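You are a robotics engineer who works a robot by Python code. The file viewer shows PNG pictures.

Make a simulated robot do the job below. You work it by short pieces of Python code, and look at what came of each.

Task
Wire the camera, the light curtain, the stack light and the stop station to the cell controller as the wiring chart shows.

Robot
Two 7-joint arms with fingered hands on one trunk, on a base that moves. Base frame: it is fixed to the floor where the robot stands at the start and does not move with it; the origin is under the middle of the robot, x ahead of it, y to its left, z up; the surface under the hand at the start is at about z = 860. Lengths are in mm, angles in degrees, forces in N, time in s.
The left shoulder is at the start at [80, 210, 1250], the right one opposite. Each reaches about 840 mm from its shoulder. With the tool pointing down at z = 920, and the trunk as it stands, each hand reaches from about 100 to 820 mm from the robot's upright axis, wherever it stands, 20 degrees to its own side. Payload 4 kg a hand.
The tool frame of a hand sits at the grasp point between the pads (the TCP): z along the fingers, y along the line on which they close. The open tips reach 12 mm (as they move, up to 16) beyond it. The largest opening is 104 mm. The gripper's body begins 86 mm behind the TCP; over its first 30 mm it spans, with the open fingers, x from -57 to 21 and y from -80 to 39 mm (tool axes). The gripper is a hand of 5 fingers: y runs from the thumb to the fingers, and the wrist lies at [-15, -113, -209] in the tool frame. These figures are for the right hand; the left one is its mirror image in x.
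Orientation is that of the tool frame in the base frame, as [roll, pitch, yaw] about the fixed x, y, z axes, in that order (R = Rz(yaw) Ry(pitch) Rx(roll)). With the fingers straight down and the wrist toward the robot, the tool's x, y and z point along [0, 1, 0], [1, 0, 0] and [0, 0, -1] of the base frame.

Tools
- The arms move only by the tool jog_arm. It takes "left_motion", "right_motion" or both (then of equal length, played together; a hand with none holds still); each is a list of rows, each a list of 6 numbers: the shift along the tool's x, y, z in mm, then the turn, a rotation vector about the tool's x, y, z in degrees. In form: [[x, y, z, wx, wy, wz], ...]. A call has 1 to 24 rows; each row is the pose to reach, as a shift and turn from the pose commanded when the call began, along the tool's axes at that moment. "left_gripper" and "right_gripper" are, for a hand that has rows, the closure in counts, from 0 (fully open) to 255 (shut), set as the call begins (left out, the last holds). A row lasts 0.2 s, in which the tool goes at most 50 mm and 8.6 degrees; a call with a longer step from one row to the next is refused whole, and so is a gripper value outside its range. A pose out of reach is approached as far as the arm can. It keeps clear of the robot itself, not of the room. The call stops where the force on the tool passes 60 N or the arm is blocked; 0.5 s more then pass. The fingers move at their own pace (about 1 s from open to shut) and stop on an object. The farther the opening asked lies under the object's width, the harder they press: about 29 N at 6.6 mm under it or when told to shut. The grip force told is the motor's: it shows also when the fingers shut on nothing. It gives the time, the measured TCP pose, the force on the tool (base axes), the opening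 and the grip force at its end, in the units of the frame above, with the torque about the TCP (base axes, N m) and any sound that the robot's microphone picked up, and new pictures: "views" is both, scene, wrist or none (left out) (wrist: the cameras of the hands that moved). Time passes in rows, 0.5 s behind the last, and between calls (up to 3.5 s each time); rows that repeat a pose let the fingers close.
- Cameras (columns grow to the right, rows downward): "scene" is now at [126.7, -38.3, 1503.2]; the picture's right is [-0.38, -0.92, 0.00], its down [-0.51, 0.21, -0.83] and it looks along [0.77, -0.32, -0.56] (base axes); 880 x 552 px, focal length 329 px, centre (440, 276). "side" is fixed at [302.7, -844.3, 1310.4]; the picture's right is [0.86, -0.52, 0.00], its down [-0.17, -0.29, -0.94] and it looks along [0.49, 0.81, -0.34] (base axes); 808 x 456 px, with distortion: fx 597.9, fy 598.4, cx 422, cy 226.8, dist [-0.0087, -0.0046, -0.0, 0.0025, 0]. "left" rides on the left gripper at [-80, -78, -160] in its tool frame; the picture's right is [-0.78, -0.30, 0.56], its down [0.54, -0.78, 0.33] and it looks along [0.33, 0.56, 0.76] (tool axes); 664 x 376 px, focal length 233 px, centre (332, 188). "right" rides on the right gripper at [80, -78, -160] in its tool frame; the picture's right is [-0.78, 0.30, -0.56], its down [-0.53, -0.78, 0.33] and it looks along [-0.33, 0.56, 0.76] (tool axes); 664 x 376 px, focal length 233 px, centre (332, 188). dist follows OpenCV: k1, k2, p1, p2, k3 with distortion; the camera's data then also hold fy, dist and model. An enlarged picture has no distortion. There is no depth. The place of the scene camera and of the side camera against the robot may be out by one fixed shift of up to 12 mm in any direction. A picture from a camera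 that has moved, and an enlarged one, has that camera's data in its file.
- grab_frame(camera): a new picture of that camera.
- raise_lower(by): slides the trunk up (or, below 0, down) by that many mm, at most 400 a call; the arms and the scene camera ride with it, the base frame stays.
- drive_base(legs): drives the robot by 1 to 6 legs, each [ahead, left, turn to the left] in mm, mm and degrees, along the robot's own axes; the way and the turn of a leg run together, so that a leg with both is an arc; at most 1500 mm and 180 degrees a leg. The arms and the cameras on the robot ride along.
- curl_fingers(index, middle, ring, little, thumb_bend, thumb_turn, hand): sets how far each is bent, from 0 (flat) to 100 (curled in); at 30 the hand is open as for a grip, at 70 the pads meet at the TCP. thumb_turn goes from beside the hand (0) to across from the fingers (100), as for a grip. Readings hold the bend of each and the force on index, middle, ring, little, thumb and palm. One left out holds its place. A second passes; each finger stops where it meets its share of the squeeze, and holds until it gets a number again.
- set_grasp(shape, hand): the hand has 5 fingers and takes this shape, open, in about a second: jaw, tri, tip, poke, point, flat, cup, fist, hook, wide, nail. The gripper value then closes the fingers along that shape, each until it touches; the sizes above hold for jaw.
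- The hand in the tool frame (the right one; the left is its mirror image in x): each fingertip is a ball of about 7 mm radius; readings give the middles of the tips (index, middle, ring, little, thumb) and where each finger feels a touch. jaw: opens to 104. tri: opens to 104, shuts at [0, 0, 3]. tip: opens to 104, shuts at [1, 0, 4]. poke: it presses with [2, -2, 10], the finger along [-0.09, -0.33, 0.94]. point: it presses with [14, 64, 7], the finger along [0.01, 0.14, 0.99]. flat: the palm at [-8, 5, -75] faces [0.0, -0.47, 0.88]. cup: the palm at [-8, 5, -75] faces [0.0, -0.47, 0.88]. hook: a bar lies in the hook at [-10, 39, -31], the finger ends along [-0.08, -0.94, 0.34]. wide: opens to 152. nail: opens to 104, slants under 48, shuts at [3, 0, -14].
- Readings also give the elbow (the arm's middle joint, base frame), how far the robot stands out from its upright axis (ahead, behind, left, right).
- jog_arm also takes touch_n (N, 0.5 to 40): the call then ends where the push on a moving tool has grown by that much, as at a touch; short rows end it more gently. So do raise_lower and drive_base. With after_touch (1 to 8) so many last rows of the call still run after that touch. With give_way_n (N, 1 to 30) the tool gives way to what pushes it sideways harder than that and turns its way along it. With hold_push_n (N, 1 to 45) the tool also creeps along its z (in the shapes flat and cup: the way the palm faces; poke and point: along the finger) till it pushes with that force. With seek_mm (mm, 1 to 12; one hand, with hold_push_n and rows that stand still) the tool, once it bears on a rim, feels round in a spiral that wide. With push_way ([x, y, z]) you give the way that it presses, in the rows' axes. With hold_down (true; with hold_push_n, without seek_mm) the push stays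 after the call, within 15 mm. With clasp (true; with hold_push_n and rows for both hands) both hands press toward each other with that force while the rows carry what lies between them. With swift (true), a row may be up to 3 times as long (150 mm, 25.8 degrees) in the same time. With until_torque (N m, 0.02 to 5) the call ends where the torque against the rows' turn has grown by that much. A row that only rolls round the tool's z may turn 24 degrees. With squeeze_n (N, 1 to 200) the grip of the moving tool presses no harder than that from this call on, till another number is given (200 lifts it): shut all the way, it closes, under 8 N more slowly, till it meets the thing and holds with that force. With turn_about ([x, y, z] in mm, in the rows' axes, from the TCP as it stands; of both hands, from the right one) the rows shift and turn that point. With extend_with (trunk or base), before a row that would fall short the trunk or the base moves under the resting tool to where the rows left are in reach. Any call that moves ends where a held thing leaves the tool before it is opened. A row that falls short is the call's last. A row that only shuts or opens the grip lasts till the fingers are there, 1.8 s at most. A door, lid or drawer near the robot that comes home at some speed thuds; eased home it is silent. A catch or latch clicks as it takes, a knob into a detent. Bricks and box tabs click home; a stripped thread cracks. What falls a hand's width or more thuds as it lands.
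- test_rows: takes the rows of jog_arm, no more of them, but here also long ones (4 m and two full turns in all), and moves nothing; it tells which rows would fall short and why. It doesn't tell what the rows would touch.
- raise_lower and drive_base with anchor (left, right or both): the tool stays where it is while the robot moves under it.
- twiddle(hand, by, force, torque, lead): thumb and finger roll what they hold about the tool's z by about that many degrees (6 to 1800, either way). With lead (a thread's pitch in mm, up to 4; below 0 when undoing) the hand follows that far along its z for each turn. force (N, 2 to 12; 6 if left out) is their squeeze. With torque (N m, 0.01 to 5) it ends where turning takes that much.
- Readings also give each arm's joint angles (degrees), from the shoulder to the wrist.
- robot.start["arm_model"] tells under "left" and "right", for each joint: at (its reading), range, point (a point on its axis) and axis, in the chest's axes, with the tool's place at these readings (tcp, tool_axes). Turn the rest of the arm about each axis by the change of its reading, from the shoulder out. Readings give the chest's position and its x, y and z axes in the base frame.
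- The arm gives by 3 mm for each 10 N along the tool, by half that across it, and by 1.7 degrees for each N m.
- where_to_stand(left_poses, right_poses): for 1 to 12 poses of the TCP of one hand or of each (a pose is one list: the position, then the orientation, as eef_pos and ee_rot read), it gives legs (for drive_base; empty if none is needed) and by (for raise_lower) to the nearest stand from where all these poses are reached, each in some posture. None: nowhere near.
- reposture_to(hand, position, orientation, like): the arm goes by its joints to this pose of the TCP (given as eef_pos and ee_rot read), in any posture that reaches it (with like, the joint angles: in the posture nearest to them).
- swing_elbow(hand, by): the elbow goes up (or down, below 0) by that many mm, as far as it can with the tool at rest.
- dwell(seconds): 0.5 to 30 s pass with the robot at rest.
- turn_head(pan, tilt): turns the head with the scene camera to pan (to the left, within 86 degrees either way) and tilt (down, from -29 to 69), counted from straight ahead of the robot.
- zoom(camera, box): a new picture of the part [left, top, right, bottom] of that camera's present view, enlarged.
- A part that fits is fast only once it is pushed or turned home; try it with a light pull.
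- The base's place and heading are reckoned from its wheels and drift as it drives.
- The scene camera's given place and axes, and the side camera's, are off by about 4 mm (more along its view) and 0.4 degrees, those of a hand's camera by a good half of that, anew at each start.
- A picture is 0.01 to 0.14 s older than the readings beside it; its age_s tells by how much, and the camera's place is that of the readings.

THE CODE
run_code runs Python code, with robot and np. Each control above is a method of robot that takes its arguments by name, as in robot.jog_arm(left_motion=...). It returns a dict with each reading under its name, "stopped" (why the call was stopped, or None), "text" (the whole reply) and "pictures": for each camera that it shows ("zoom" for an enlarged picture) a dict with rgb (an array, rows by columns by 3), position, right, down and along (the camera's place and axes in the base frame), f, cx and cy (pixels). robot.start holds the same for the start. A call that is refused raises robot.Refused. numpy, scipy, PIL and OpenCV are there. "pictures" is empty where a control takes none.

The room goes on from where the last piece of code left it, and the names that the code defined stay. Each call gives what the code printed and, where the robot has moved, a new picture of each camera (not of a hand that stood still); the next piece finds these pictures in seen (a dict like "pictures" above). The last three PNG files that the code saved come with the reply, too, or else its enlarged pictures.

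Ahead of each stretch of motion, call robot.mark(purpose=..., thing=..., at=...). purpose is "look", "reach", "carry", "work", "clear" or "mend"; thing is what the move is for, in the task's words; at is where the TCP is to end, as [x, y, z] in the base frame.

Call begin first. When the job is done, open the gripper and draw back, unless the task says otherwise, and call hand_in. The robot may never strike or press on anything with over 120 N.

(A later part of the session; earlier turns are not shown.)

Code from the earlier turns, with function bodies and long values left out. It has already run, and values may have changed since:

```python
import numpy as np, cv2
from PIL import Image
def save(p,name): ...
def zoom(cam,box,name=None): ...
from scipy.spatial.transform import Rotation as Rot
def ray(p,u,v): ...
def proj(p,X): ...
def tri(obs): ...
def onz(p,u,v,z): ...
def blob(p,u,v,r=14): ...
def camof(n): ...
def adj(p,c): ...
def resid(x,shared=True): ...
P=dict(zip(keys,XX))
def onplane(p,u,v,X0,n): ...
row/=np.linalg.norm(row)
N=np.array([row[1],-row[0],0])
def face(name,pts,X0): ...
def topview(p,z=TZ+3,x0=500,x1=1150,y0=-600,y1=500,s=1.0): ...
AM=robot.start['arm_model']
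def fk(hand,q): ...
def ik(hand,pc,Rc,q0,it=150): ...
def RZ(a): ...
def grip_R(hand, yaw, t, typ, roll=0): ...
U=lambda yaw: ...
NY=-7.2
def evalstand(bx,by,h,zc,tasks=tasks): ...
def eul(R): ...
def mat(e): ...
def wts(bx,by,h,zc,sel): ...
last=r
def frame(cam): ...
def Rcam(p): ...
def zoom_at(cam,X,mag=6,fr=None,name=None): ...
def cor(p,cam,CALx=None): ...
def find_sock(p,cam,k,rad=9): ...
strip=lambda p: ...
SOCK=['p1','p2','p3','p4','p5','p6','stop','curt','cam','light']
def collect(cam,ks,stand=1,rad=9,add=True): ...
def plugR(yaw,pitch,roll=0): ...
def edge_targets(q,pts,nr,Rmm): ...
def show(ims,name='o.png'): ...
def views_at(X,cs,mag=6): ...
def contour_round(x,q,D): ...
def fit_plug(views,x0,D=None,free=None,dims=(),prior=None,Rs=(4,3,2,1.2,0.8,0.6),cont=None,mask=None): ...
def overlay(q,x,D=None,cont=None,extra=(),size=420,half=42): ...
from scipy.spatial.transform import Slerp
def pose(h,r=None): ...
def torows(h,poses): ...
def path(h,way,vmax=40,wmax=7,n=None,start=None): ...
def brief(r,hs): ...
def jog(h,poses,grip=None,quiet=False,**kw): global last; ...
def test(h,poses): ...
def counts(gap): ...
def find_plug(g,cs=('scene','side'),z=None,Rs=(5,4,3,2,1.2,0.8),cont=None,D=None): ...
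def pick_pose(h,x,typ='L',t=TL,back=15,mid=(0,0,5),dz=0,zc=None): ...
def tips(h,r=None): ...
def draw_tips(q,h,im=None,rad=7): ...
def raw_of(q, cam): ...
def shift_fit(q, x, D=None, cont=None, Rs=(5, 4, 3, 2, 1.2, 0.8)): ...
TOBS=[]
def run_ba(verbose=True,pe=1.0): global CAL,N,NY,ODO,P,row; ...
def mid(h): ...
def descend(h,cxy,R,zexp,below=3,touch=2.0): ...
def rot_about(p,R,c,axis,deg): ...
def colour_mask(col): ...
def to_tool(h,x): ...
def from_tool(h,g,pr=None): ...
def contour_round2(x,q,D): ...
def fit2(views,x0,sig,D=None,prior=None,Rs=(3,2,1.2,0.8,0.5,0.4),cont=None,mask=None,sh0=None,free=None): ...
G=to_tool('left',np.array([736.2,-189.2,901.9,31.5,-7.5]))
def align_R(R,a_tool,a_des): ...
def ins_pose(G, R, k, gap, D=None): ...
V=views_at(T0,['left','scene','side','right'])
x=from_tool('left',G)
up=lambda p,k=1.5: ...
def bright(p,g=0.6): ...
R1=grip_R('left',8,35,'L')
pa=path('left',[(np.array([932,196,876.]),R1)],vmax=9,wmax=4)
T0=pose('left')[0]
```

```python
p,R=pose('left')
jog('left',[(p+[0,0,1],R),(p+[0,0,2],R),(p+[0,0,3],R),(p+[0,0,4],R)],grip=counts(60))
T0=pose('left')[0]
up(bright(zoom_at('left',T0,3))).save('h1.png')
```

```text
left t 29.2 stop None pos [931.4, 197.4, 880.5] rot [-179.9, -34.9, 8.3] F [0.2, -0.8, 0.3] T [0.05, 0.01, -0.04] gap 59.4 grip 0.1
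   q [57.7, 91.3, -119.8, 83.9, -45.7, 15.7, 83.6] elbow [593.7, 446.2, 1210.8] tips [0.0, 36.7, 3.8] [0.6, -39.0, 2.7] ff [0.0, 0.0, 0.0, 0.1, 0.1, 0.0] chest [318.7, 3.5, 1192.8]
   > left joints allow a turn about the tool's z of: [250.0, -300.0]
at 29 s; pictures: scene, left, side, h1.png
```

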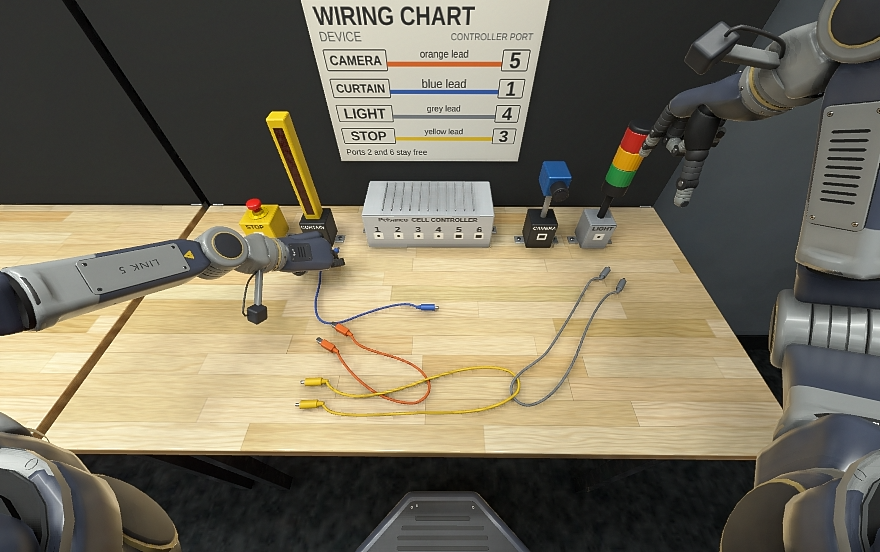

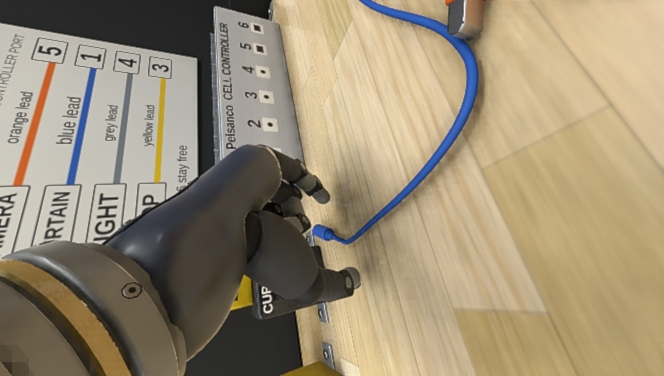

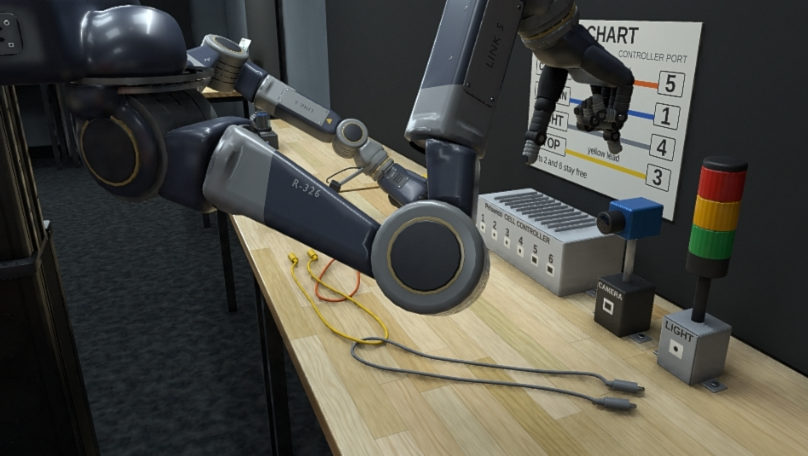

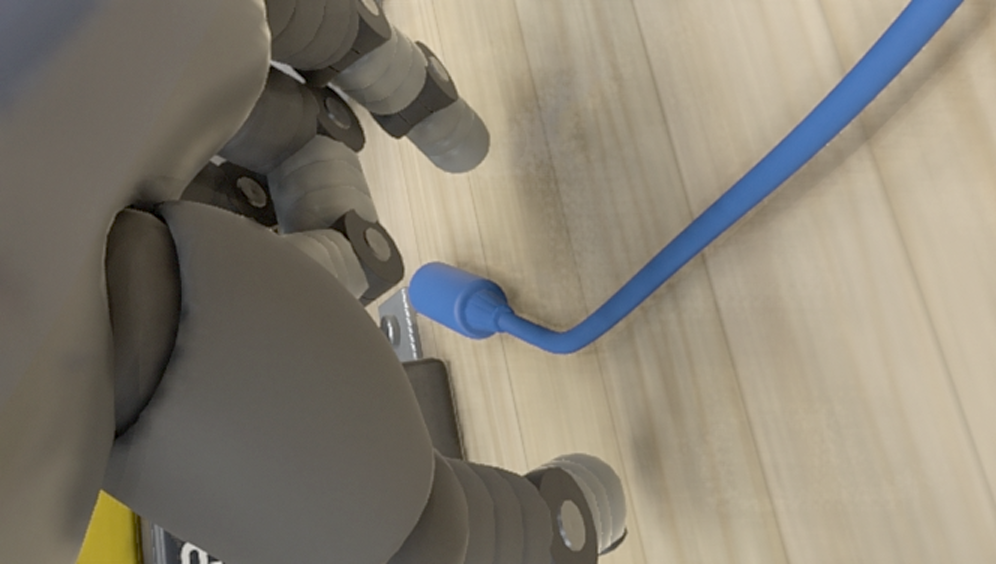

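```python
TZ=860.7; ZC=TZ+6.7
q=cor(zoom_at('left',T0,3),'left')
a=onz(q,436/1.5,289/1.5,ZC); b=onz(q,480/1.5,309/1.5,ZC); print(a,b,np.degrees(np.arctan2(*(a-b)[1::-1])))
g=np.r_[a,np.degrees(np.arctan2(*(a-b)[1::-1])),0]
q=cor(zoom_at('left',a,6),'left')
x,Vs,sh,sd=fit2([q],g,[0.3],free=[0,1,3],mask=colour_mask('blue'),Rs=(1.5,1,0.6)); print(x,sd); bB=x
show([overlay(Vs[0],x,cont=contour_round2)])
Image.fromarray(topview(cor(zoom('scene',[230,190,670,460]),'scene'),z=TZ+3)).save('top.png')
TI=10
def show_ik(hand,k,p,R,st,q0=None):
    bx,by,h,zc=st; pc=RZ(-h)@(np.array(p,float)-[bx,by,zc]); Rc=RZ(-h)@R
    q,e,er,pts=ik(hand,pc,Rc,q0 if q0 is not None else AM[hand]['at'])
    print(hand,k,np.round(q),'err',round(e,1),round(er,1),'reach',round(np.linalg.norm(pts[5]-pts[1])),'elbow',np.round(pts[3]+[0,0,zc]),'wrist',np.round(pts[5]+[0,0,zc]))
for st in[(318,3,-6.8,1193),(385,-5,-6.8,1193)]:
    print(st)
    for k in('stop','curt','p1','p3','p4'): show_ik('left',k,P[k]-18*N,grip_R('left',NY,TI,'I'),st)
    for k in('p3','p4','p5','cam','light'): show_ik('right',k,P[k]-18*N,grip_R('right',NY,TI,'I'),st)
    show_ik('left','bB',bB[:3]-17*U(bB[3]),grip_R('left',bB[3],TI,'I'),st)
    show_ik('left','bA',[818,0,870],grip_R('left',-97,TI,'I'),st)
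    show_ik('left','gA',[850,-422,870],grip_R('left',-48,TI,'I'),st)
    show_ik('right','gA',[850,-422,870],grip_R('right',-48,TI,'I'),st)
    show_ik('right','yB',[634,196,870],grip_R('right',85,TI,'I'),st)
    show_ik('right','oA',[772,150,870],grip_R('right',57,TI,'I'),st)
```

```text
[991.83336611 176.67463807 867.4       ] [970.18157765 189.86608878 867.4       ] -31.35205258431676
[991.9621768  176.60956145 867.4        -31.20335213   0.        ] [ 0.62386364  0.35416718 33.33333333  0.19639505 33.33333333]
(318, 3, -6.8, 1193)
left stop [ 28.  63. -47.  46.   4. -90.  94.] err 0.0 0.0 reach 536 elbow [ 302.  346. 1048.] wrist [ 595.  311. 1104.]
left curt [  15.   61.  -45.   50.    1. -101.  105.] err 0.0 0.0 reach 526 elbow [ 321.  289. 1038.] wrist [ 594.  181. 1104.]
left p1 [  -6.   65.  -41.   39.   -1. -105.  116.] err 0.0 0.0 reach 552 elbow [ 343.  196. 1055.] wrist [ 592.   35. 1104.]
left p3 [ -21.   75.  -44.   17.    6. -100.  123.] err 0.0 0.0 reach 587 elbow [ 348.  119. 1101.] wrist [ 592.  -57. 1104.]
left p4 [-35.  85. -50.   2.  14. -90. 124.] err 76.7 11.4 reach 599 elbow [ 328.   51. 1153.] wrist [ 560. -140. 1145.]
right p3 [-47.  95. -40.   2.   6. -85. 129.] err 219.8 31.1 reach 599 elbow [ 291.    1. 1203.] wrist [ 478.  231. 1251.]
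right p4 [-39.  89. -39.   2.   4. -88. 127.] err 138.1 19.9 reach 599 elbow [ 317.  -31. 1174.] wrist [ 538.  173. 1195.]
right p5 [-28.  79. -35.   4.  -1. -96. 125.] err 0.0 0.0 reach 598 elbow [ 340.  -84. 1123.] wrist [ 593.   78. 1104.]
right cam [ -12.   56.    2.   48.  -41. -100.   95.] err 0.0 0.0 reach 531 elbow [ 309. -162. 1010.] wrist [ 591. -113. 1104.]
right light [ 10.  55. -14.  52. -26. -96.  88.] err 0.0 0.0 reach 522 elbow [ 306. -255. 1005.] wrist [ 590. -244. 1104.]
left bB [ 23.  52. -54.  66.   4. -91.  91.] err 0.0 0.0 reach 480 elbow [ 282.  316. 1001.] wrist [ 540.  177. 1071.]
left bA [ 36.  42. -77. 102.  19. -78.  55.] err 0.0 0.0 reach 345 elbow [225. 340. 967.] wrist [ 384.  108. 1073.]
left gA [-80.  94. -59.   2.  25. -66. 107.] err 376.5 48.1 reach 599 elbow [ 147.  -82. 1202.] wrist [ 174. -379. 1236.]
right gA [-12.  64.  50.  39. -81. -98. 114.] err 0.0 0.0 reach 552 elbow [ 332. -141. 1051.] wrist [ 615. -240. 1073.]
right yB [ -37.   45.  -60.   85.    1. -101.   94.] err 0.0 0.0 reach 415 elbow [ 249. -100.  973.] wrist [ 179.  174. 1073.]
right oA [ -39.   51.  -44.   63.   -5. -101.  100.] err 0.0 0.0 reach 490 elbow [261. -82. 993.] wrist [ 309.  204. 1073.]
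(385, -5, -6.8, 1193)
left stop [  39.   54.  -50.   69.    1. -100.   93.] err 0.0 0.0 reach 471 elbow [ 249.  368. 1005.] wrist [ 528.  311. 1104.]
left curt [  22.   50.  -46.   73.   -5. -111.  103.] err 0.0 0.0 reach 460 elbow [278. 307. 992.] wrist [ 526.  181. 1104.]
left p1 [  10.   69.  -77.   63.   33. -114.  136.] err 0.0 0.0 reach 490 elbow [ 348.  278. 1084.] wrist [ 525.   35. 1104.]
left p3 [  -9.   66.  -60.   49.   19. -115.  134.] err 4.5 1.1 reach 529 elbow [ 347.  183. 1065.] wrist [ 524.  -57. 1104.]
left p4 [ -24.   64.  -36.   39.   -3. -115.  128.] err 0.0 0.0 reach 553 elbow [ 323.  115. 1050.] wrist [ 524. -103. 1104.]
right p3 [ -38.   78.  -28.    8.   -6. -104.  133.] err 0.0 0.0 reach 596 elbow [ 310.  -38. 1113.] wrist [ 526.  170. 1104.]
right p4 [ -41.   66.   16.   31.  -51. -107.  119.] err 0.0 0.0 reach 567 elbow [ 274.  -32. 1053.] wrist [ 526.  124. 1104.]
right p5 [ -47.   63.   40.   44.  -74. -101.  107.] err 0.0 0.0 reach 541 elbow [ 245.  -11. 1043.] wrist [ 525.   78. 1104.]
right cam [-36.  50.  43.  71. -69. -94.  80.] err 0.0 0.0 reach 466 elbow [248. -69. 991.] wrist [ 523. -113. 1104.]
right light [ -2.  42.  10.  74. -43. -98.  74.] err 0.0 0.0 reach 456 elbow [ 263. -200.  958.] wrist [ 522. -244. 1104.]
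left bB [ 29.  40. -52.  85.  -5. -99.  86.] err 0.0 0.0 reach 416 elbow [230. 313. 956.] wrist [ 472.  177. 1071.]
left bA [ 44.  28. -82. 115.   8. -85.  51.] err 0.0 0.0 reach 287 elbow [162. 321. 927.] wrist [ 316.  108. 1073.]
left gA [-82.  92. -59.   2.  25. -71. 112.] err 326.7 43.0 reach 599 elbow [ 133.  -85. 1192.] wrist [ 146. -384. 1217.]
right gA [-28.  64.  75.  64. -99. -88. 103.] err 0.0 0.0 reach 487 elbow [ 303.  -66. 1058.] wrist [ 547. -240. 1073.]
right yB [ -51.   38.  -51.   88.  -10. -108.   94.] err 0.0 0.0 reach 404 elbow [200. -85. 949.] wrist [ 112.  174. 1073.]
right oA [ -51.   42.  -30.   72.  -20. -107.   97.] err 0.0 0.0 reach 461 elbow [203. -71. 959.] wrist [ 242.  204. 1073.]
at 29 s; pictures: o.png, top.png
```

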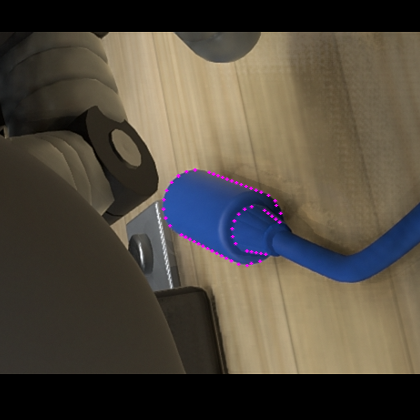

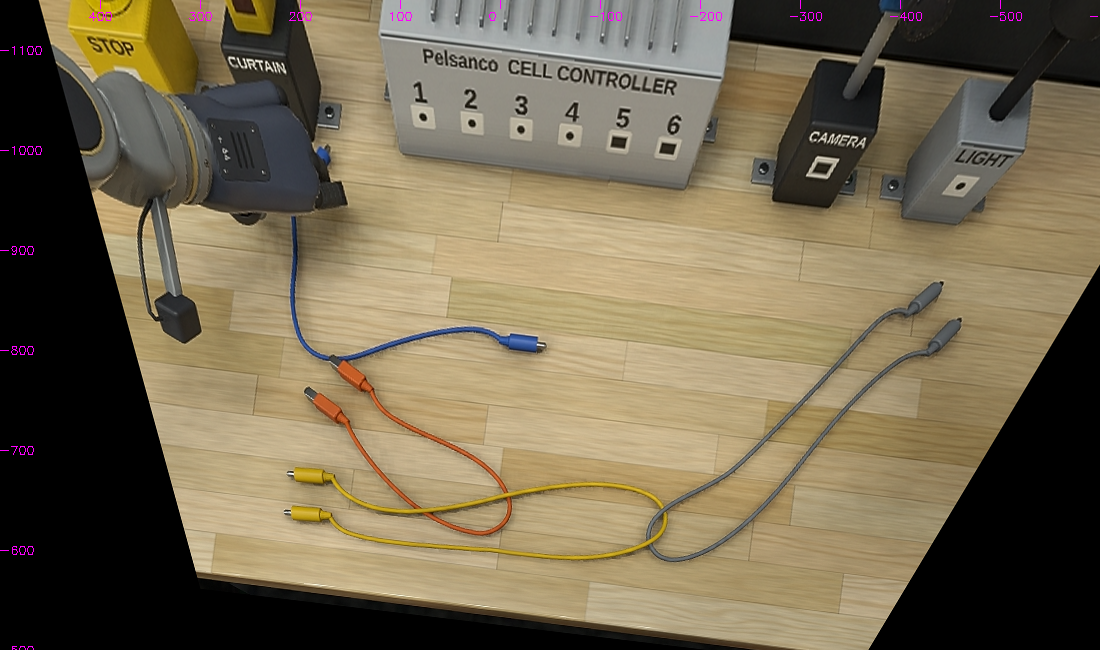

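```python
def chestT(r=None):
    r=r or last; return np.array(r['chest position']),np.array(r['chest axes']).T
print(last['chest axes'],last['robot x, y, heading'])
def sim(h,poses,every=3):
    c=np.array(last['chest position']); Rc=RZ(last['robot x, y, heading'][2]); q=np.array(last[h+'_joint angles'],float); rg=np.array(AM[h]['range']); pr=pose(h)
    for j,(p,R) in enumerate(poses):
        sl=Slerp([0,1],Rot.from_matrix([pr[1],R]))
        for f in np.linspace(0.2,1,5):
            pc=Rc.T@(pr[0]+(p-pr[0])*f-c); Rd=Rc.T@sl(f).as_matrix()
            for it in range(3):
                pp_,R_,pts,axs=fk(h,q); e=np.r_[(pc-pp_)/300,Rot.from_matrix(Rd@R_.T).as_rotvec()]
                J=np.vstack([np.cross(axs,pp_-pts).T/300,axs.T]); q=np.clip(q+np.degrees(J.T@np.linalg.solve(J@J.T+2e-3*np.eye(6),e)),rg[:,0],rg[:,1])
        pr=(p,R)
        if j%every==0 or j==len(poses)-1: print(j,np.round(q),'err',round(np.linalg.norm(e[:3])*300,1),'elbow',np.round(Rc@pts[3]+c),'wrist',np.round(Rc@pts[5]+c))
Rg=grip_R('left',-26,TI,'I'); cg=bB[:3]-17*U(bB[3]); hov=cg+[0,0,38]-10*N
p,R=pose('left'); sl=Slerp([0,1],Rot.from_matrix([R,Rg]))
pa=path('left',[(np.array([905,197,925.]),sl(0.18).as_matrix()),(np.array([900,192,940.]),sl(0.55).as_matrix()),(hov,Rg)],vmax=30,wmax=7.5); print(len(pa))
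sim('left',pa); test('left',pa)
```

```text
[[0.993, -0.118, -0.0028], [0.118, 0.993, -0.0001], [0.0028, -0.0002, 1.0]] [317.0, 2.0, -6.5]
22
0 [  57.   92. -121.   85.  -45.   14.   86.] err 0.0 elbow [ 595.  446. 1216.] wrist [ 805.  293. 1063.]
3 [  53.  108. -133.   98.  -32.   -8.  104.] err 0.0 elbow [ 600.  418. 1300.] wrist [ 759.  273. 1091.]
6 [  44.  116. -141.  105.   -9.  -26.  112.] err 0.0 elbow [ 618.  374. 1339.] wrist [ 736.  240. 1098.]
9 [  37.  119. -143.  107.   15.  -39.  117.] err 0.0 elbow [ 633.  342. 1352.] wrist [ 728.  201. 1104.]
12 [  31.  118. -141.  105.   37.  -49.  122.] err 0.0 elbow [ 646.  321. 1350.] wrist [ 737.  164. 1110.]
15 [  26.  115. -137.   96.   56.  -56.  126.] err 0.0 elbow [ 664.  307. 1333.] wrist [ 773.  133. 1113.]
18 [  23.  108. -134.   81.   72.  -63.  128.] err 0.0 elbow [ 684.  296. 1300.] wrist [ 831.  113. 1112.]
21 [  20.  103. -132.   69.   79.  -67.  129.] err 0.0 elbow [ 696.  286. 1274.] wrist [ 872.  107. 1109.]
left hand would fall short: row 10, 11, 12, 13, 14, 15, 16, 17, 18, 19, 20, 21, 22 (row 10: joint 5, 7 at its end (1 is at the shoulder); short by 2.0 mm and 7.0 degrees; another posture of the arm reaches the last pose; with extend_with the robot looks for a place from which the rows are in reach)
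left fingertips at the last pose, as now bent (base frame): [[985.0, 220.0, 901.0], [951.0, 192.0, 950.0], [934.0, 196.0, 955.0], [923.0, 200.0, 960.0], [951.0, 152.0, 902.0]]
at 29 s; pictures: scene, side
```

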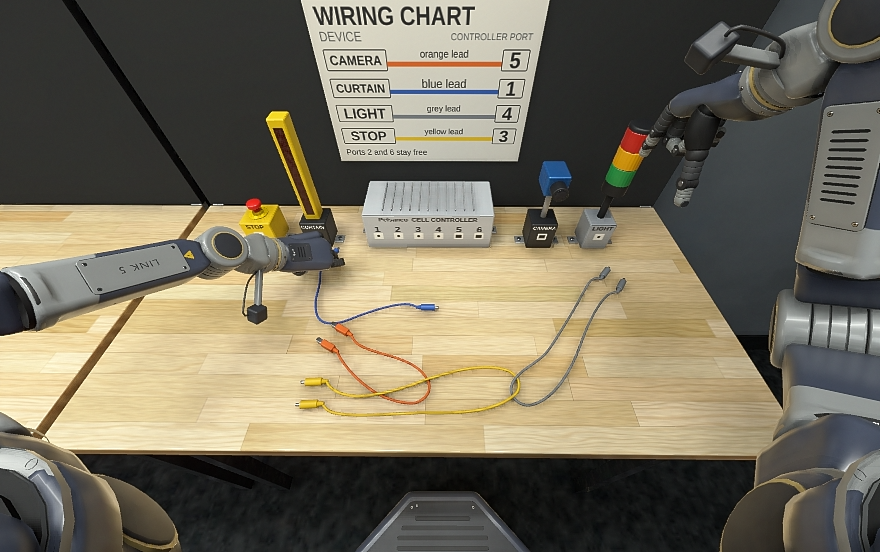

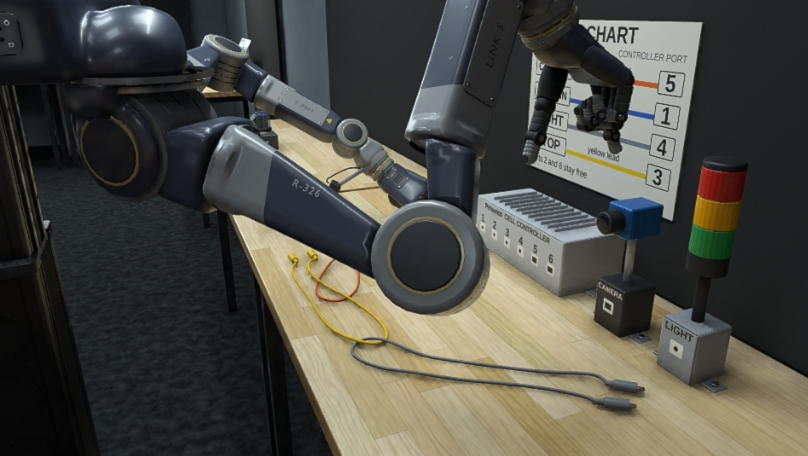

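```python
def fkw(h,q):
    c=np.array(last['chest position']); Rc=RZ(last['robot x, y, heading'][2]); p,R,pts,axs=fk(h,q); return Rc@p+c,Rc@R,pts@Rc.T+c
q0=np.array(last['left_joint angles'],float)
print(fkw('left',q0)[0],eul(fkw('left',q0)[1]))
for dq in (-30,-45,-60):
    q1=q0.copy(); q1[5]+=dq; R1=fkw('left',q1)[1]; print(dq,np.round(eul(R1)),'toolz',np.round(R1[:,2],2))
    sl=Slerp([0,1],Rot.from_matrix([R1,Rg]))
    pa=path('left',[(np.array([900,197,935.]),R1),(np.array([895,192,945.]),sl(0.5).as_matrix()),(hov,Rg)],vmax=30,wmax=7.6); print(len(pa))
    if len(pa)<=24: sim('left',pa,6); test('left',pa)
```

```text
[929.58501247 200.63430902 882.00732701] [-179.89902365  -35.16690477    8.41503834]
-30 [161. -56.  39.] toolz [ 0.82  0.24 -0.52]
24
0 [  58.   92. -121.   85.  -46.   13.   85.] err 0.0 elbow [ 593.  447. 1214.] wrist [ 801.  293. 1061.]
6 [  56.   95. -133.  111.  -26.  -50.   79.] err 0.0 elbow [ 600.  440. 1234.] wrist [ 684.  227. 1039.]
12 [  48.   83. -115.  110.    4.  -80.   85.] err 0.0 elbow [ 629.  417. 1168.] wrist [ 696.  142. 1067.]
18 [ 38.  73. -93.  91.  21. -96.  99.] err 0.0 elbow [ 653.  370. 1107.] wrist [ 783.   99. 1101.]
23 [ 29.  70. -79.  69.  30. -95. 109.] err 0.0 elbow [ 670.  329. 1088.] wrist [ 872.  107. 1109.]
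every row is in reach
left fingertips at the last pose, as now bent (base frame): [[985.0, 220.0, 901.0], [951.0, 192.0, 950.0], [934.0, 196.0, 955.0], [923.0, 200.0, 960.0], [951.0, 152.0, 902.0]]
-45 [139. -62.  67.] toolz [ 0.87  0.35 -0.35]
25
-60 [112. -62.  99.] toolz [ 0.87  0.47 -0.18]
27
at 29 s; pictures: scene, side
```

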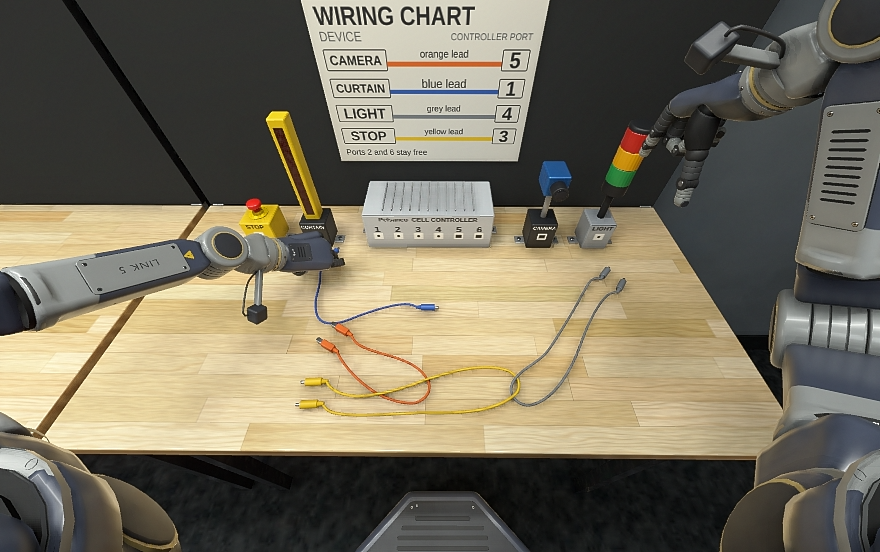

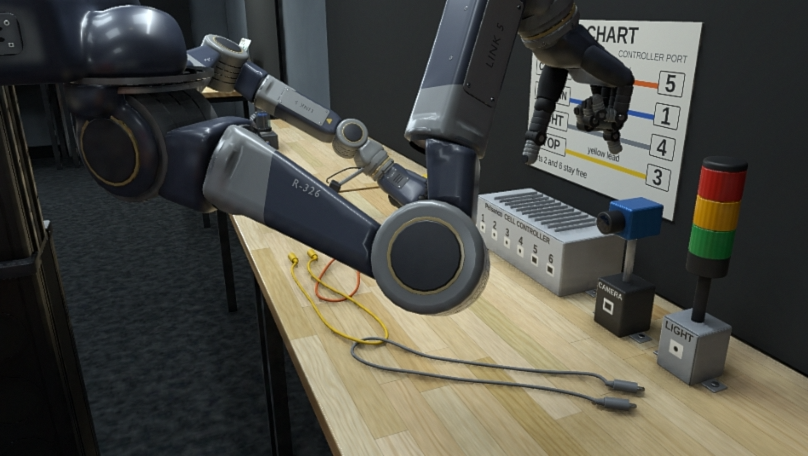

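```python
def pf(X):  # panel frame: depth behind socket plane, left of p3, height over bench
    d=np.asarray(X)-P['p3']; return np.stack([d@N,d@row,np.asarray(X)[...,2]-TZ],-1)
def obstacles():
    l={k:(P[k]-P['p3'])@row for k in SOCK}
    return {'ctrl':([0,-169,0],[115,122,104]),'stop':([0,l['stop']-37,0],[70,l['stop']+34,76]),'btn':([18,l['stop']-18,70],[54,l['stop']+18,116]),
      'curt':([0,l['curt']-31,0],[60,l['curt']+30,76]),'column':([10,l['curt']-17,70],[46,l['curt']+17,310]),
      'cam':([0,l['cam']-30,0],[60,l['cam']+30,76]),'camhead':([-22,l['cam']-24,145],[62,l['cam']+24,200]),'campole':([22,l['cam']-7,70],[38,l['cam']+7,150]),
      'light':([0,l['light']-30,0],[60,l['light']+30,76]),'tower':([5,l['light']-25,130],[55,l['light']+25,290]),'lpole':([20,l['light']-10,70],[40,l['light']+10,140]),
      'wall':([140,-900,-100],[300,900,900]),'bench':([-440,-620,-60],[160,2000,0])}
def hand_spheres(h,gap=25,shape='tri'):
    S=[('camera',(85,-86,-171),31),('bracket',(50,-86,-171),12),('wrist',(-15,-113,-209),62),('flange',(-15,-72,-155),44),('palm',(-17,-42,-125),36)]
    for x in(7,-16,-41): S.append(('palm',(x,22,-84),17))
    for x in(0,-35): S.append(('palm',(x,-10,-103),23))
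    g=gap/2+7
    def chain(nm,pts,rs):
        for a,b,ra,rb in zip(pts,pts[1:],rs,rs[1:]):
            for f in(0,0.5): S.append((nm,tuple(np.array(a)*(1-f)+np.array(b)*f),ra*(1-f)+rb*f))
        S.append((nm+'tip',pts[-1],rs[-1]))
    chain('thumb',[(4,-36,-95),(2,-27-0.35*g,-50),(0,-11-0.8*g,-20),(0,-g-1.5,3)],[19,13,12,8.5])
    for nm,x0,x1 in[('index',12,8 if shape=='tri' else 0),('middle',-8,-8)]:
        if nm=='middle' and shape!='tri': chain(nm,[(-8,29,-74),(-8,28,-30),(-8,3,-28),(-9,-3,-48)],[12,10,9,7]); continue
        chain(nm,[(x0,29,-72),(x0*.5+x1*.5,22+0.5*g,-34),(x1,9+0.9*g,-13),(x1,g,4)],[12,10,9,7])
    chain('ring',[(-26,29,-76),(-26,27,-35),(-25,3,-34),(-25,-5,-56)],[11,10,9,7])
    chain('little',[(-45,27,-82),(-43,25,-46),(-39,5,-44),(-36,-7,-62)],[11,9,8,7])
    C=np.array([s[1] for s in S],float)
    if h=='left': C[:,0]*=-1
    return [s[0] for s in S],C,np.array([s[2] for s in S],float)
def clear(h,poses,gap=25,shape='tri',top=5,skip=()):
    nm,C,r=hand_spheres(h,gap,shape); best={}
    for j,(p,R) in enumerate(poses):
        X=pf(p+C@R.T)
        for k,(lo,hi) in obstacles().items():
            d=np.linalg.norm(np.maximum(0,np.maximum(np.array(lo)-X,X-np.array(hi))),axis=1)-r
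            for i in np.argsort(d)[:8]:
                key=(k,nm[i])
                if key not in skip and(key not in best or d[i]<best[key][0]): best[key]=(round(float(d[i]),1),j)
    print('clear:',sorted([(v[0],v[1])+k for k,v in best.items()])[:top])
for dq in (-16,-22):
    q1=q0.copy(); q1[5]+=dq; R1=fkw('left',q1)[1]
    sl=Slerp([0,1],Rot.from_matrix([R1,Rg]))
    pa=path('left',[(np.array([908,197,925.]),R1),(np.array([905,192,935.]),sl(0.5).as_matrix()),(hov,Rg)],vmax=30,wmax=7.6); print(dq,len(pa))
    clear('left',pa[:3],104); clear('left',pa[3:],30); test('left',pa)
clear('left',[(cg+[0,0,4],Rg)],25,top=8)
```

```text
-16 23
clear: [(10.2, 0, 'bench', 'indextip'), (13.6, 0, 'bench', 'thumbtip'), (16.1, 0, 'bench', 'index'), (19.7, 0, 'bench', 'middletip'), (21.2, 0, 'bench', 'thumb')]
clear: [(16.6, 19, 'curt', 'index'), (18.4, 19, 'curt', 'indextip'), (26.3, 19, 'column', 'index'), (32.0, 19, 'curt', 'middle'), (32.4, 19, 'bench', 'middletip')]
every row is in reach
left fingertips at the last pose, as now bent (base frame): [[985.0, 220.0, 901.0], [951.0, 192.0, 950.0], [934.0, 196.0, 955.0], [923.0, 200.0, 960.0], [951.0, 152.0, 902.0]]
-22 24
clear: [(8.9, 0, 'bench', 'indextip'), (12.3, 0, 'bench', 'thumbtip'), (14.7, 0, 'bench', 'index'), (18.3, 0, 'bench', 'middletip'), (19.8, 0, 'bench', 'thumb')]
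clear: [(16.6, 20, 'curt', 'index'), (18.4, 20, 'curt', 'indextip'), (26.3, 20, 'column', 'index'), (32.0, 20, 'curt', 'middle'), (32.4, 20, 'bench', 'middletip')]
every row is in reach
left fingertips at the last pose, as now bent (base frame): [[985.0, 220.0, 901.0], [951.0, 192.0, 950.0], [934.0, 196.0, 955.0], [923.0, 200.0, 960.0], [951.0, 152.0, 902.0]]
clear: [(-1.6, 0, 'bench', 'middletip'), (-0.8, 0, 'bench', 'thumbtip'), (1.1, 0, 'bench', 'indextip'), (5.7, 0, 'bench', 'middle'), (6.7, 0, 'curt', 'index'), (8.5, 0, 'bench', 'index'), (8.8, 0, 'bench', 'thumb'), (9.2, 0, 'curt', 'indextip')]
at 29 s; pictures: scene, side
```

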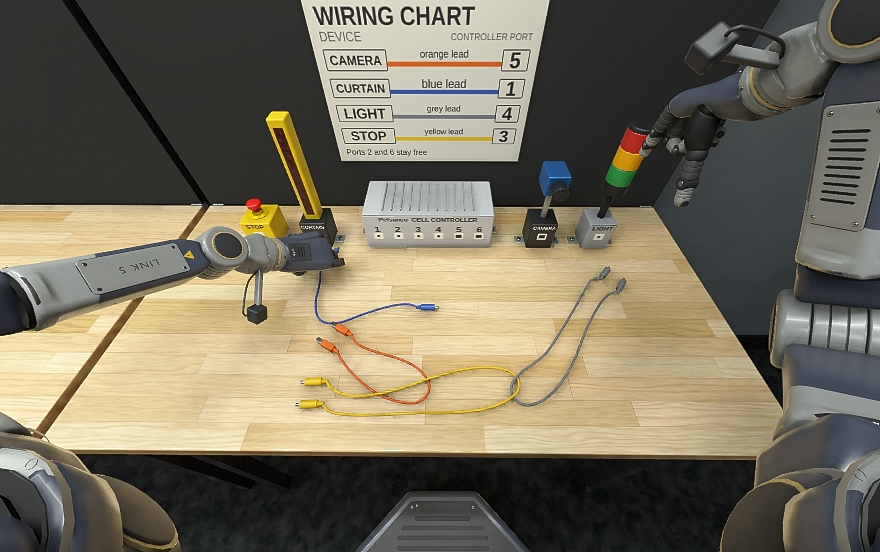

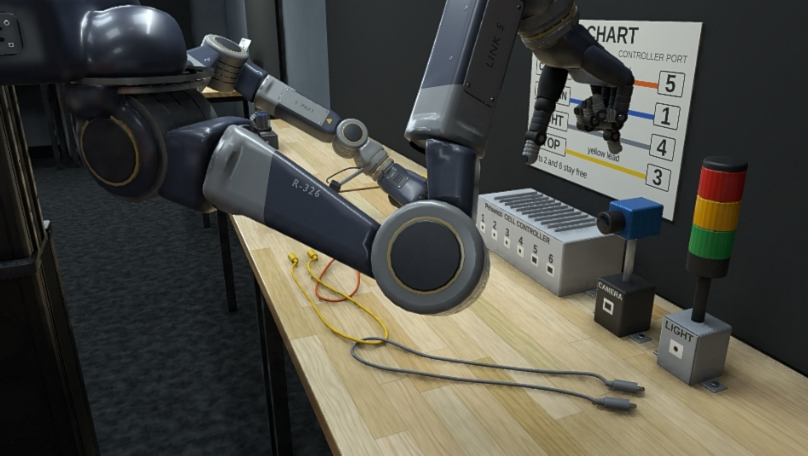

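```python
robot.mark(purpose='mend',thing='blue lead, grip the plug anew',at=(cg+[0,0,4]).round().tolist())
last=robot.set_grasp(shape='tri',hand='left'); print(last['left_fingertips'],last['left_bend'])
q1=q0.copy(); q1[5]-=19; R1=fkw('left',q1)[1]; sl=Slerp([0,1],Rot.from_matrix([R1,Rg]))
pa=path('left',[(np.array([908,197,925.]),R1),(np.array([905,192,935.]),sl(0.5).as_matrix()),(hov,Rg)],vmax=30,wmax=7.6)
jog('left',pa,grip=counts(25)); print(last['left_fingertips'],last['left_bend'])
T0=pose('left')[0]-[0,0,15]
def draw_tips(q,h,im=None,idx=(0,1,4)):
    im=np.asarray(q['rgb']).astype(np.uint8).copy() if im is None else im
    for i in idx:
        T=tips(h)[i]; u=proj(q,T); sc=q['f']/((T-q['position'])@q['along']); cv2.circle(im,(int(u[0]),int(u[1])),int(7*sc),(0,255,0),1,cv2.LINE_AA)
    return im
def look(h,cams_,X=None,mag=4.5,g=0.75,idx=(0,1,4)):
    X=pose(h)[0] if X is None else X; out=[]
    for i,c in enumerate(cams_):
        q=cor(zoom_at(c,X,mag if c in('left','right') else 6),c); out.append(q)
        im=draw_tips(bright(q,g),h,idx=idx); k=1000/im.shape[1]
        Image.fromarray(cv2.resize(im,None,fx=k,fy=k,interpolation=cv2.INTER_CUBIC)).save('h%d.png'%(i+1))
    return out
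V=look('left',['left','scene'],T0)
```

```text
[[-7.9, 56.7, 3.1], [10.0, 55.2, 4.0], [25.4, -6.9, -55.6], [35.6, -7.6, -62.3], [0.3, -60.6, 1.8]] [32.0, 33.0, 95.0, 96.0, 33.0, 97.0]
left t 35.8 stop None pos [967.2, 185.3, 905.8] rot [-179.9, 10.0, 153.9] F [-0.1, 0.3, -0.2] T [0.02, 0.02, 0.0] gap 25.3 grip 0.0
   q [29.1, 66.7, -73.8, 70.7, 24.2, -97.5, 105.8] elbow [666.5, 325.1, 1066.8] tips [-8.9, 18.9, 3.9] [0.5, -20.8, 3.0] ff [0.1, 0.0, 0.0, 0.1, 0.0, 0.0] chest [317.4, 3.4, 1192.3]
   > left joints allow a turn about the tool's z of: [180.0, -70.0]
[[-8.9, 18.9, 3.9], [9.8, 18.9, 3.7], [25.4, -6.9, -55.6], [35.6, -7.6, -62.3], [0.5, -20.8, 3.0]] [61.0, 61.0, 95.0, 96.0, 60.0, 100.0]
at 36 s; pictures: scene, left, side, h1.png, h2.png
```

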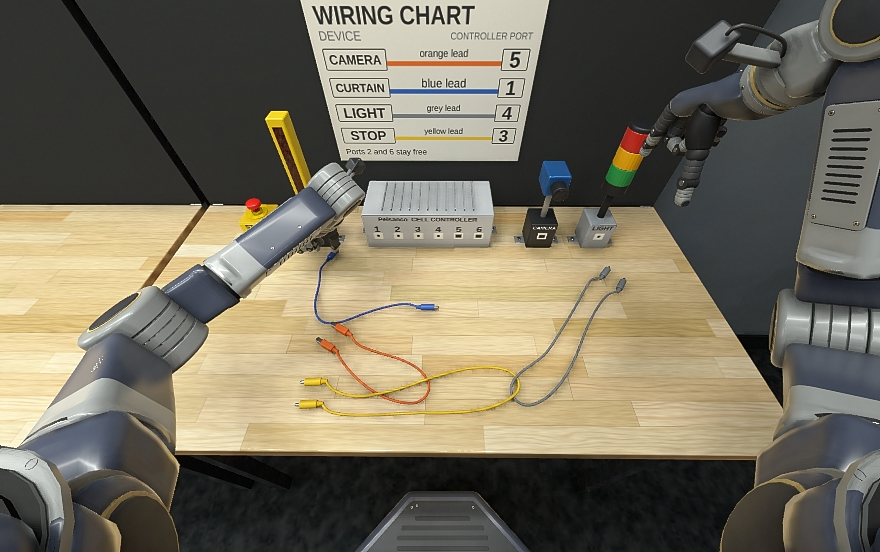

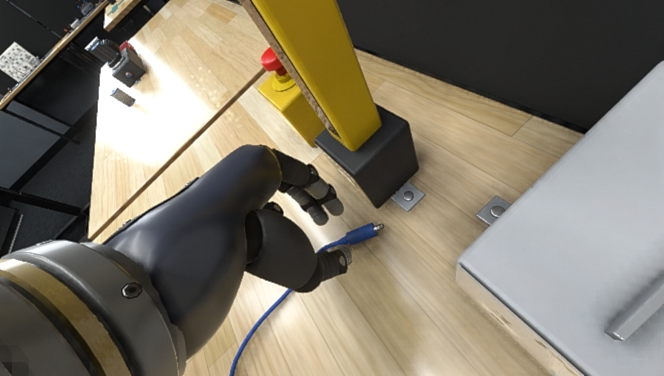

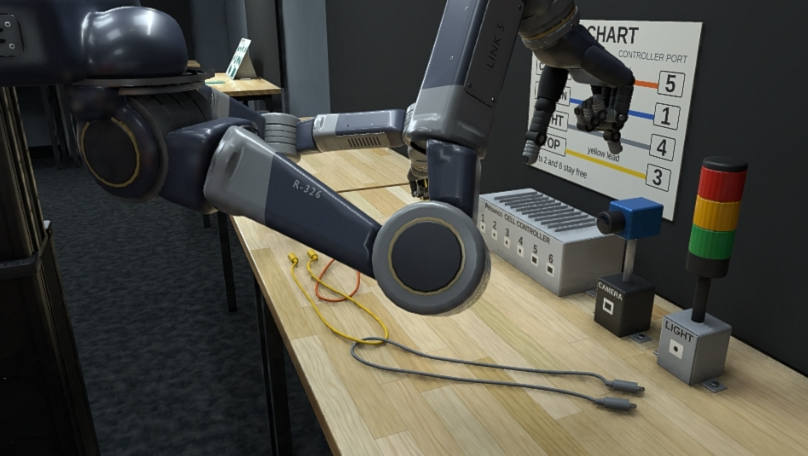

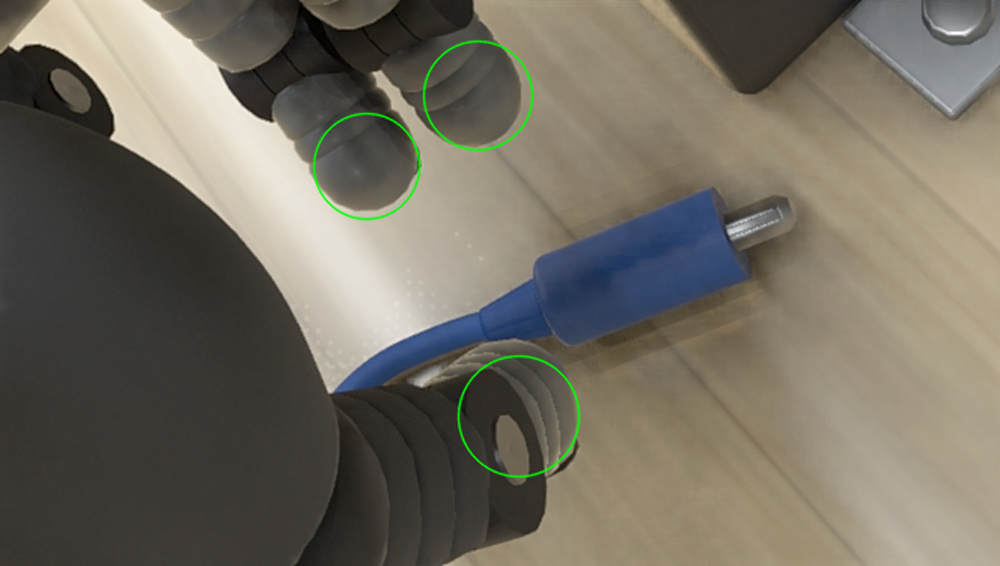

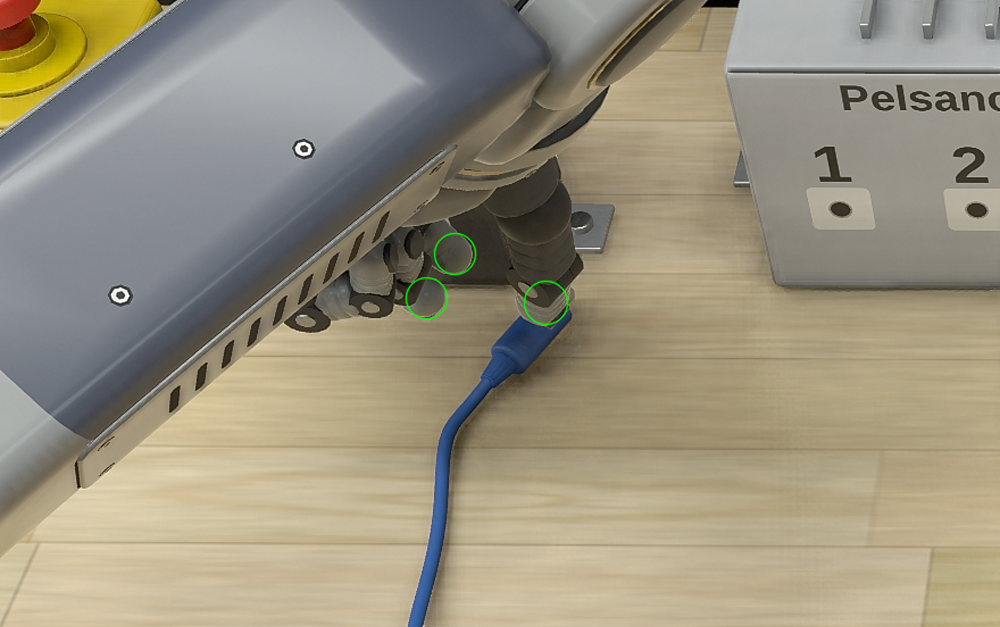

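```python
k=1000/664
TOBS.append(('left',raw_of(V[0],'left'),tips('left')[0],468/k,92/k,0.6)); TOBS.append(('left',raw_of(V[0],'left'),tips('left')[1],366/k,159/k,0.6))
collect('scene',SOCK)
run_ba()
def find2(g,cs,col,D=None,cont=None,Rs=(4,3,2,1.2,0.8,0.5),free=(0,1,3)):
    V=views_at(np.array(g[:3])-10*U(g[3]),cs); xs=[];ims=[]
    for c,q in zip(cs,V):
        x,Vs,sh,sd=fit2([q],g,[0.02],D=D,free=list(free),Rs=Rs,cont=cont,mask=colour_mask(col)); xs.append(x); ims.append(overlay(q,x,D=D,cont=cont or contour_round2,half=34)); print(c,np.round(x,1))
    show(ims); return xs,V
xs,V=find2(bB,['left','scene'],'blue')
```

```text
scene p1 area 39 off(left,up) [0.5 0. ]
scene p2 area 39 off(left,up) [0.5 0. ]
scene p3 area 38 off(left,up) [0.5 0.1]
scene p4 area 38 off(left,up) [0.4 0.1]
scene p5 area 126 off(left,up) [0.4 0.1]
scene p6 area 126 off(left,up) [0.4 0.2]
scene stop none
scene curt none
scene cam area 127 off(left,up) [0.4 0.4]
scene light area 38 off(left,up) [0.4 0.5]
cost 15.5 n 120 odo [[-1.02 -0.48  0.07]] NY -7.37
left [ 3.07  0.92 -1.33 -0.04  0.03  0.07]
right [ 1.31  0.33  1.63  0.09 -0.17  0.02]
scene [ 0.68  0.32 -5.98 -0.01 -0.04  0.04]
shift [-5.82  8.58 -1.41]
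side [-4.98  9.73 -1.27 -0.06 -0.06 -0.23]
  view scene [ 127.  -38. 1503.] [-0.22  0.28  0.13 -0.02  0.    0.02]
  view side [ 303. -844. 1310.] [ 0.03  0.    0.01 -0.01 -0.01 -0.02]
  view right [ 436. -223. 1378.] [ 0.04  0.11 -0.2   0.02  0.04  0.05]
  view left [ 463.  164. 1375.] [ 0.15 -0.39  0.1  -0.05 -0.04 -0.01]
  view scene [ 434.  -11. 1421.] [ 0.15 -0.24 -0.14  0.02  0.   -0.03]
  view left [ 793.  111. 1320.] [-0.09  0.35 -0.13  0.03  0.04  0.06]
  view right [ 721. -270. 1321.] [-0.01 -0.31  0.22  0.02 -0.04 -0.02]
  view left [ 530. -258.  935.] [-0.06  0.19  0.03  0.08 -0.02 -0.03]
p1 [992.8  71.8 900.1]; p2 [986.9  26.2 900.1]; p3 [981.  -19.5 900.1]; p4 [975.1 -65.1 900.1]; p5 [ 969.2 -110.8  900.1]; p6 [ 963.3 -156.5  900.1]; stop [1028.1  344.8  900.1]; curt [1011.4  215.8  900.1]; cam [ 944.7 -300.5  900.1]; light [ 927.9 -429.6  900.1]; bB_c [ 716.1 -205.5  868. ]; 
left [990.7 174.5 867.4 -30.8   0. ]
scene [991.1 174.8 867.4 -31.2   0. ]
at 36 s; pictures: o.png
```

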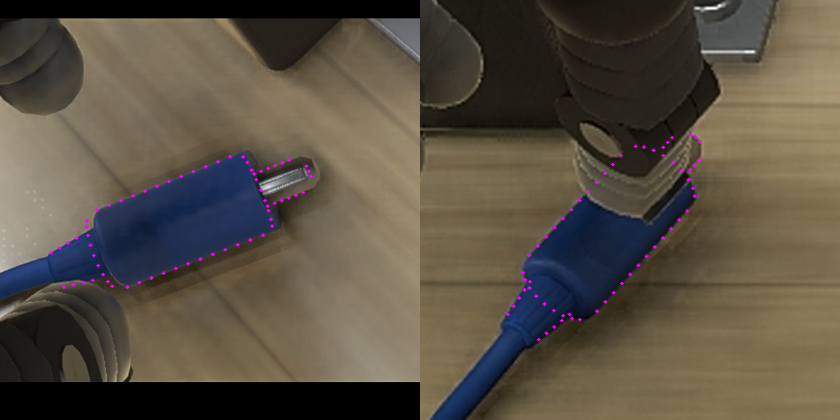

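```python
def mid(h):
    T=tips(h)
    return (T[0]+T[4])/2 if last[h+'_shape'] in('tip','nail') else (T[0]+T[1]+2*T[4])/4
TI=7.5
bB=np.array([991.3,174.3,867.4,-31,0]); Rg=grip_R('left',-29.5,TI,'I'); cg=bB[:3]-16.2*U(bB[3])-0.7*Rg[:,1]
clear('left',[(cg+[0,0,4],Rg)],25,top=8)
descend('left',cg,Rg,869.0)
print(np.round(tips('left')[[0,1,4]],1))
V=look('left',['left','scene'])
```

```text
clear: [(-1.3, 0, 'bench', 'middletip'), (-0.8, 0, 'bench', 'thumbtip'), (0.8, 0, 'bench', 'indextip'), (2.7, 0, 'curt', 'index'), (6.1, 0, 'bench', 'middle'), (7.6, 0, 'curt', 'indextip'), (8.2, 0, 'bench', 'index'), (8.9, 0, 'bench', 'thumb')]
left t 38.7 stop stopped in row 12 (left hand): the force on the tool changed by as much as was asked; the commanded pose now lies on the row's line, as far along as the tool got pos [978.4, 182.6, 873.3] rot [-180.0, 7.4, 150.4] F [-0.3, 0.2, 0.2] T [0.05, 0.01, -0.01] gap 26.2 grip 0.0
   q [27.2, 65.9, -76.3, 64.5, 24.7, -91.5, 102.8] elbow [668.3, 318.2, 1065.4] tips [-8.9, 18.9, 3.9] [0.5, -20.8, 3.0] ff [0.1, 0.1, 0.0, 0.1, 0.0, 0.1] chest [317.4, 3.4, 1192.3]
   > left joints allow a turn about the tool's z of: [160.0, -60.0]
   > stopped in row 12 (left hand): the force on the tool changed by as much as was asked; the commanded pose now lies on the row's line, as far along as the tool got
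tips [[995.8 194.4 870.6]
 [968.  164.6 870.3]]
[[995.8 194.4 870.6]
 [981.9 203.5 868.2]
 [968.  164.6 870.3]]
at 39 s; pictures: scene, left, side, h1.png, h2.png
```

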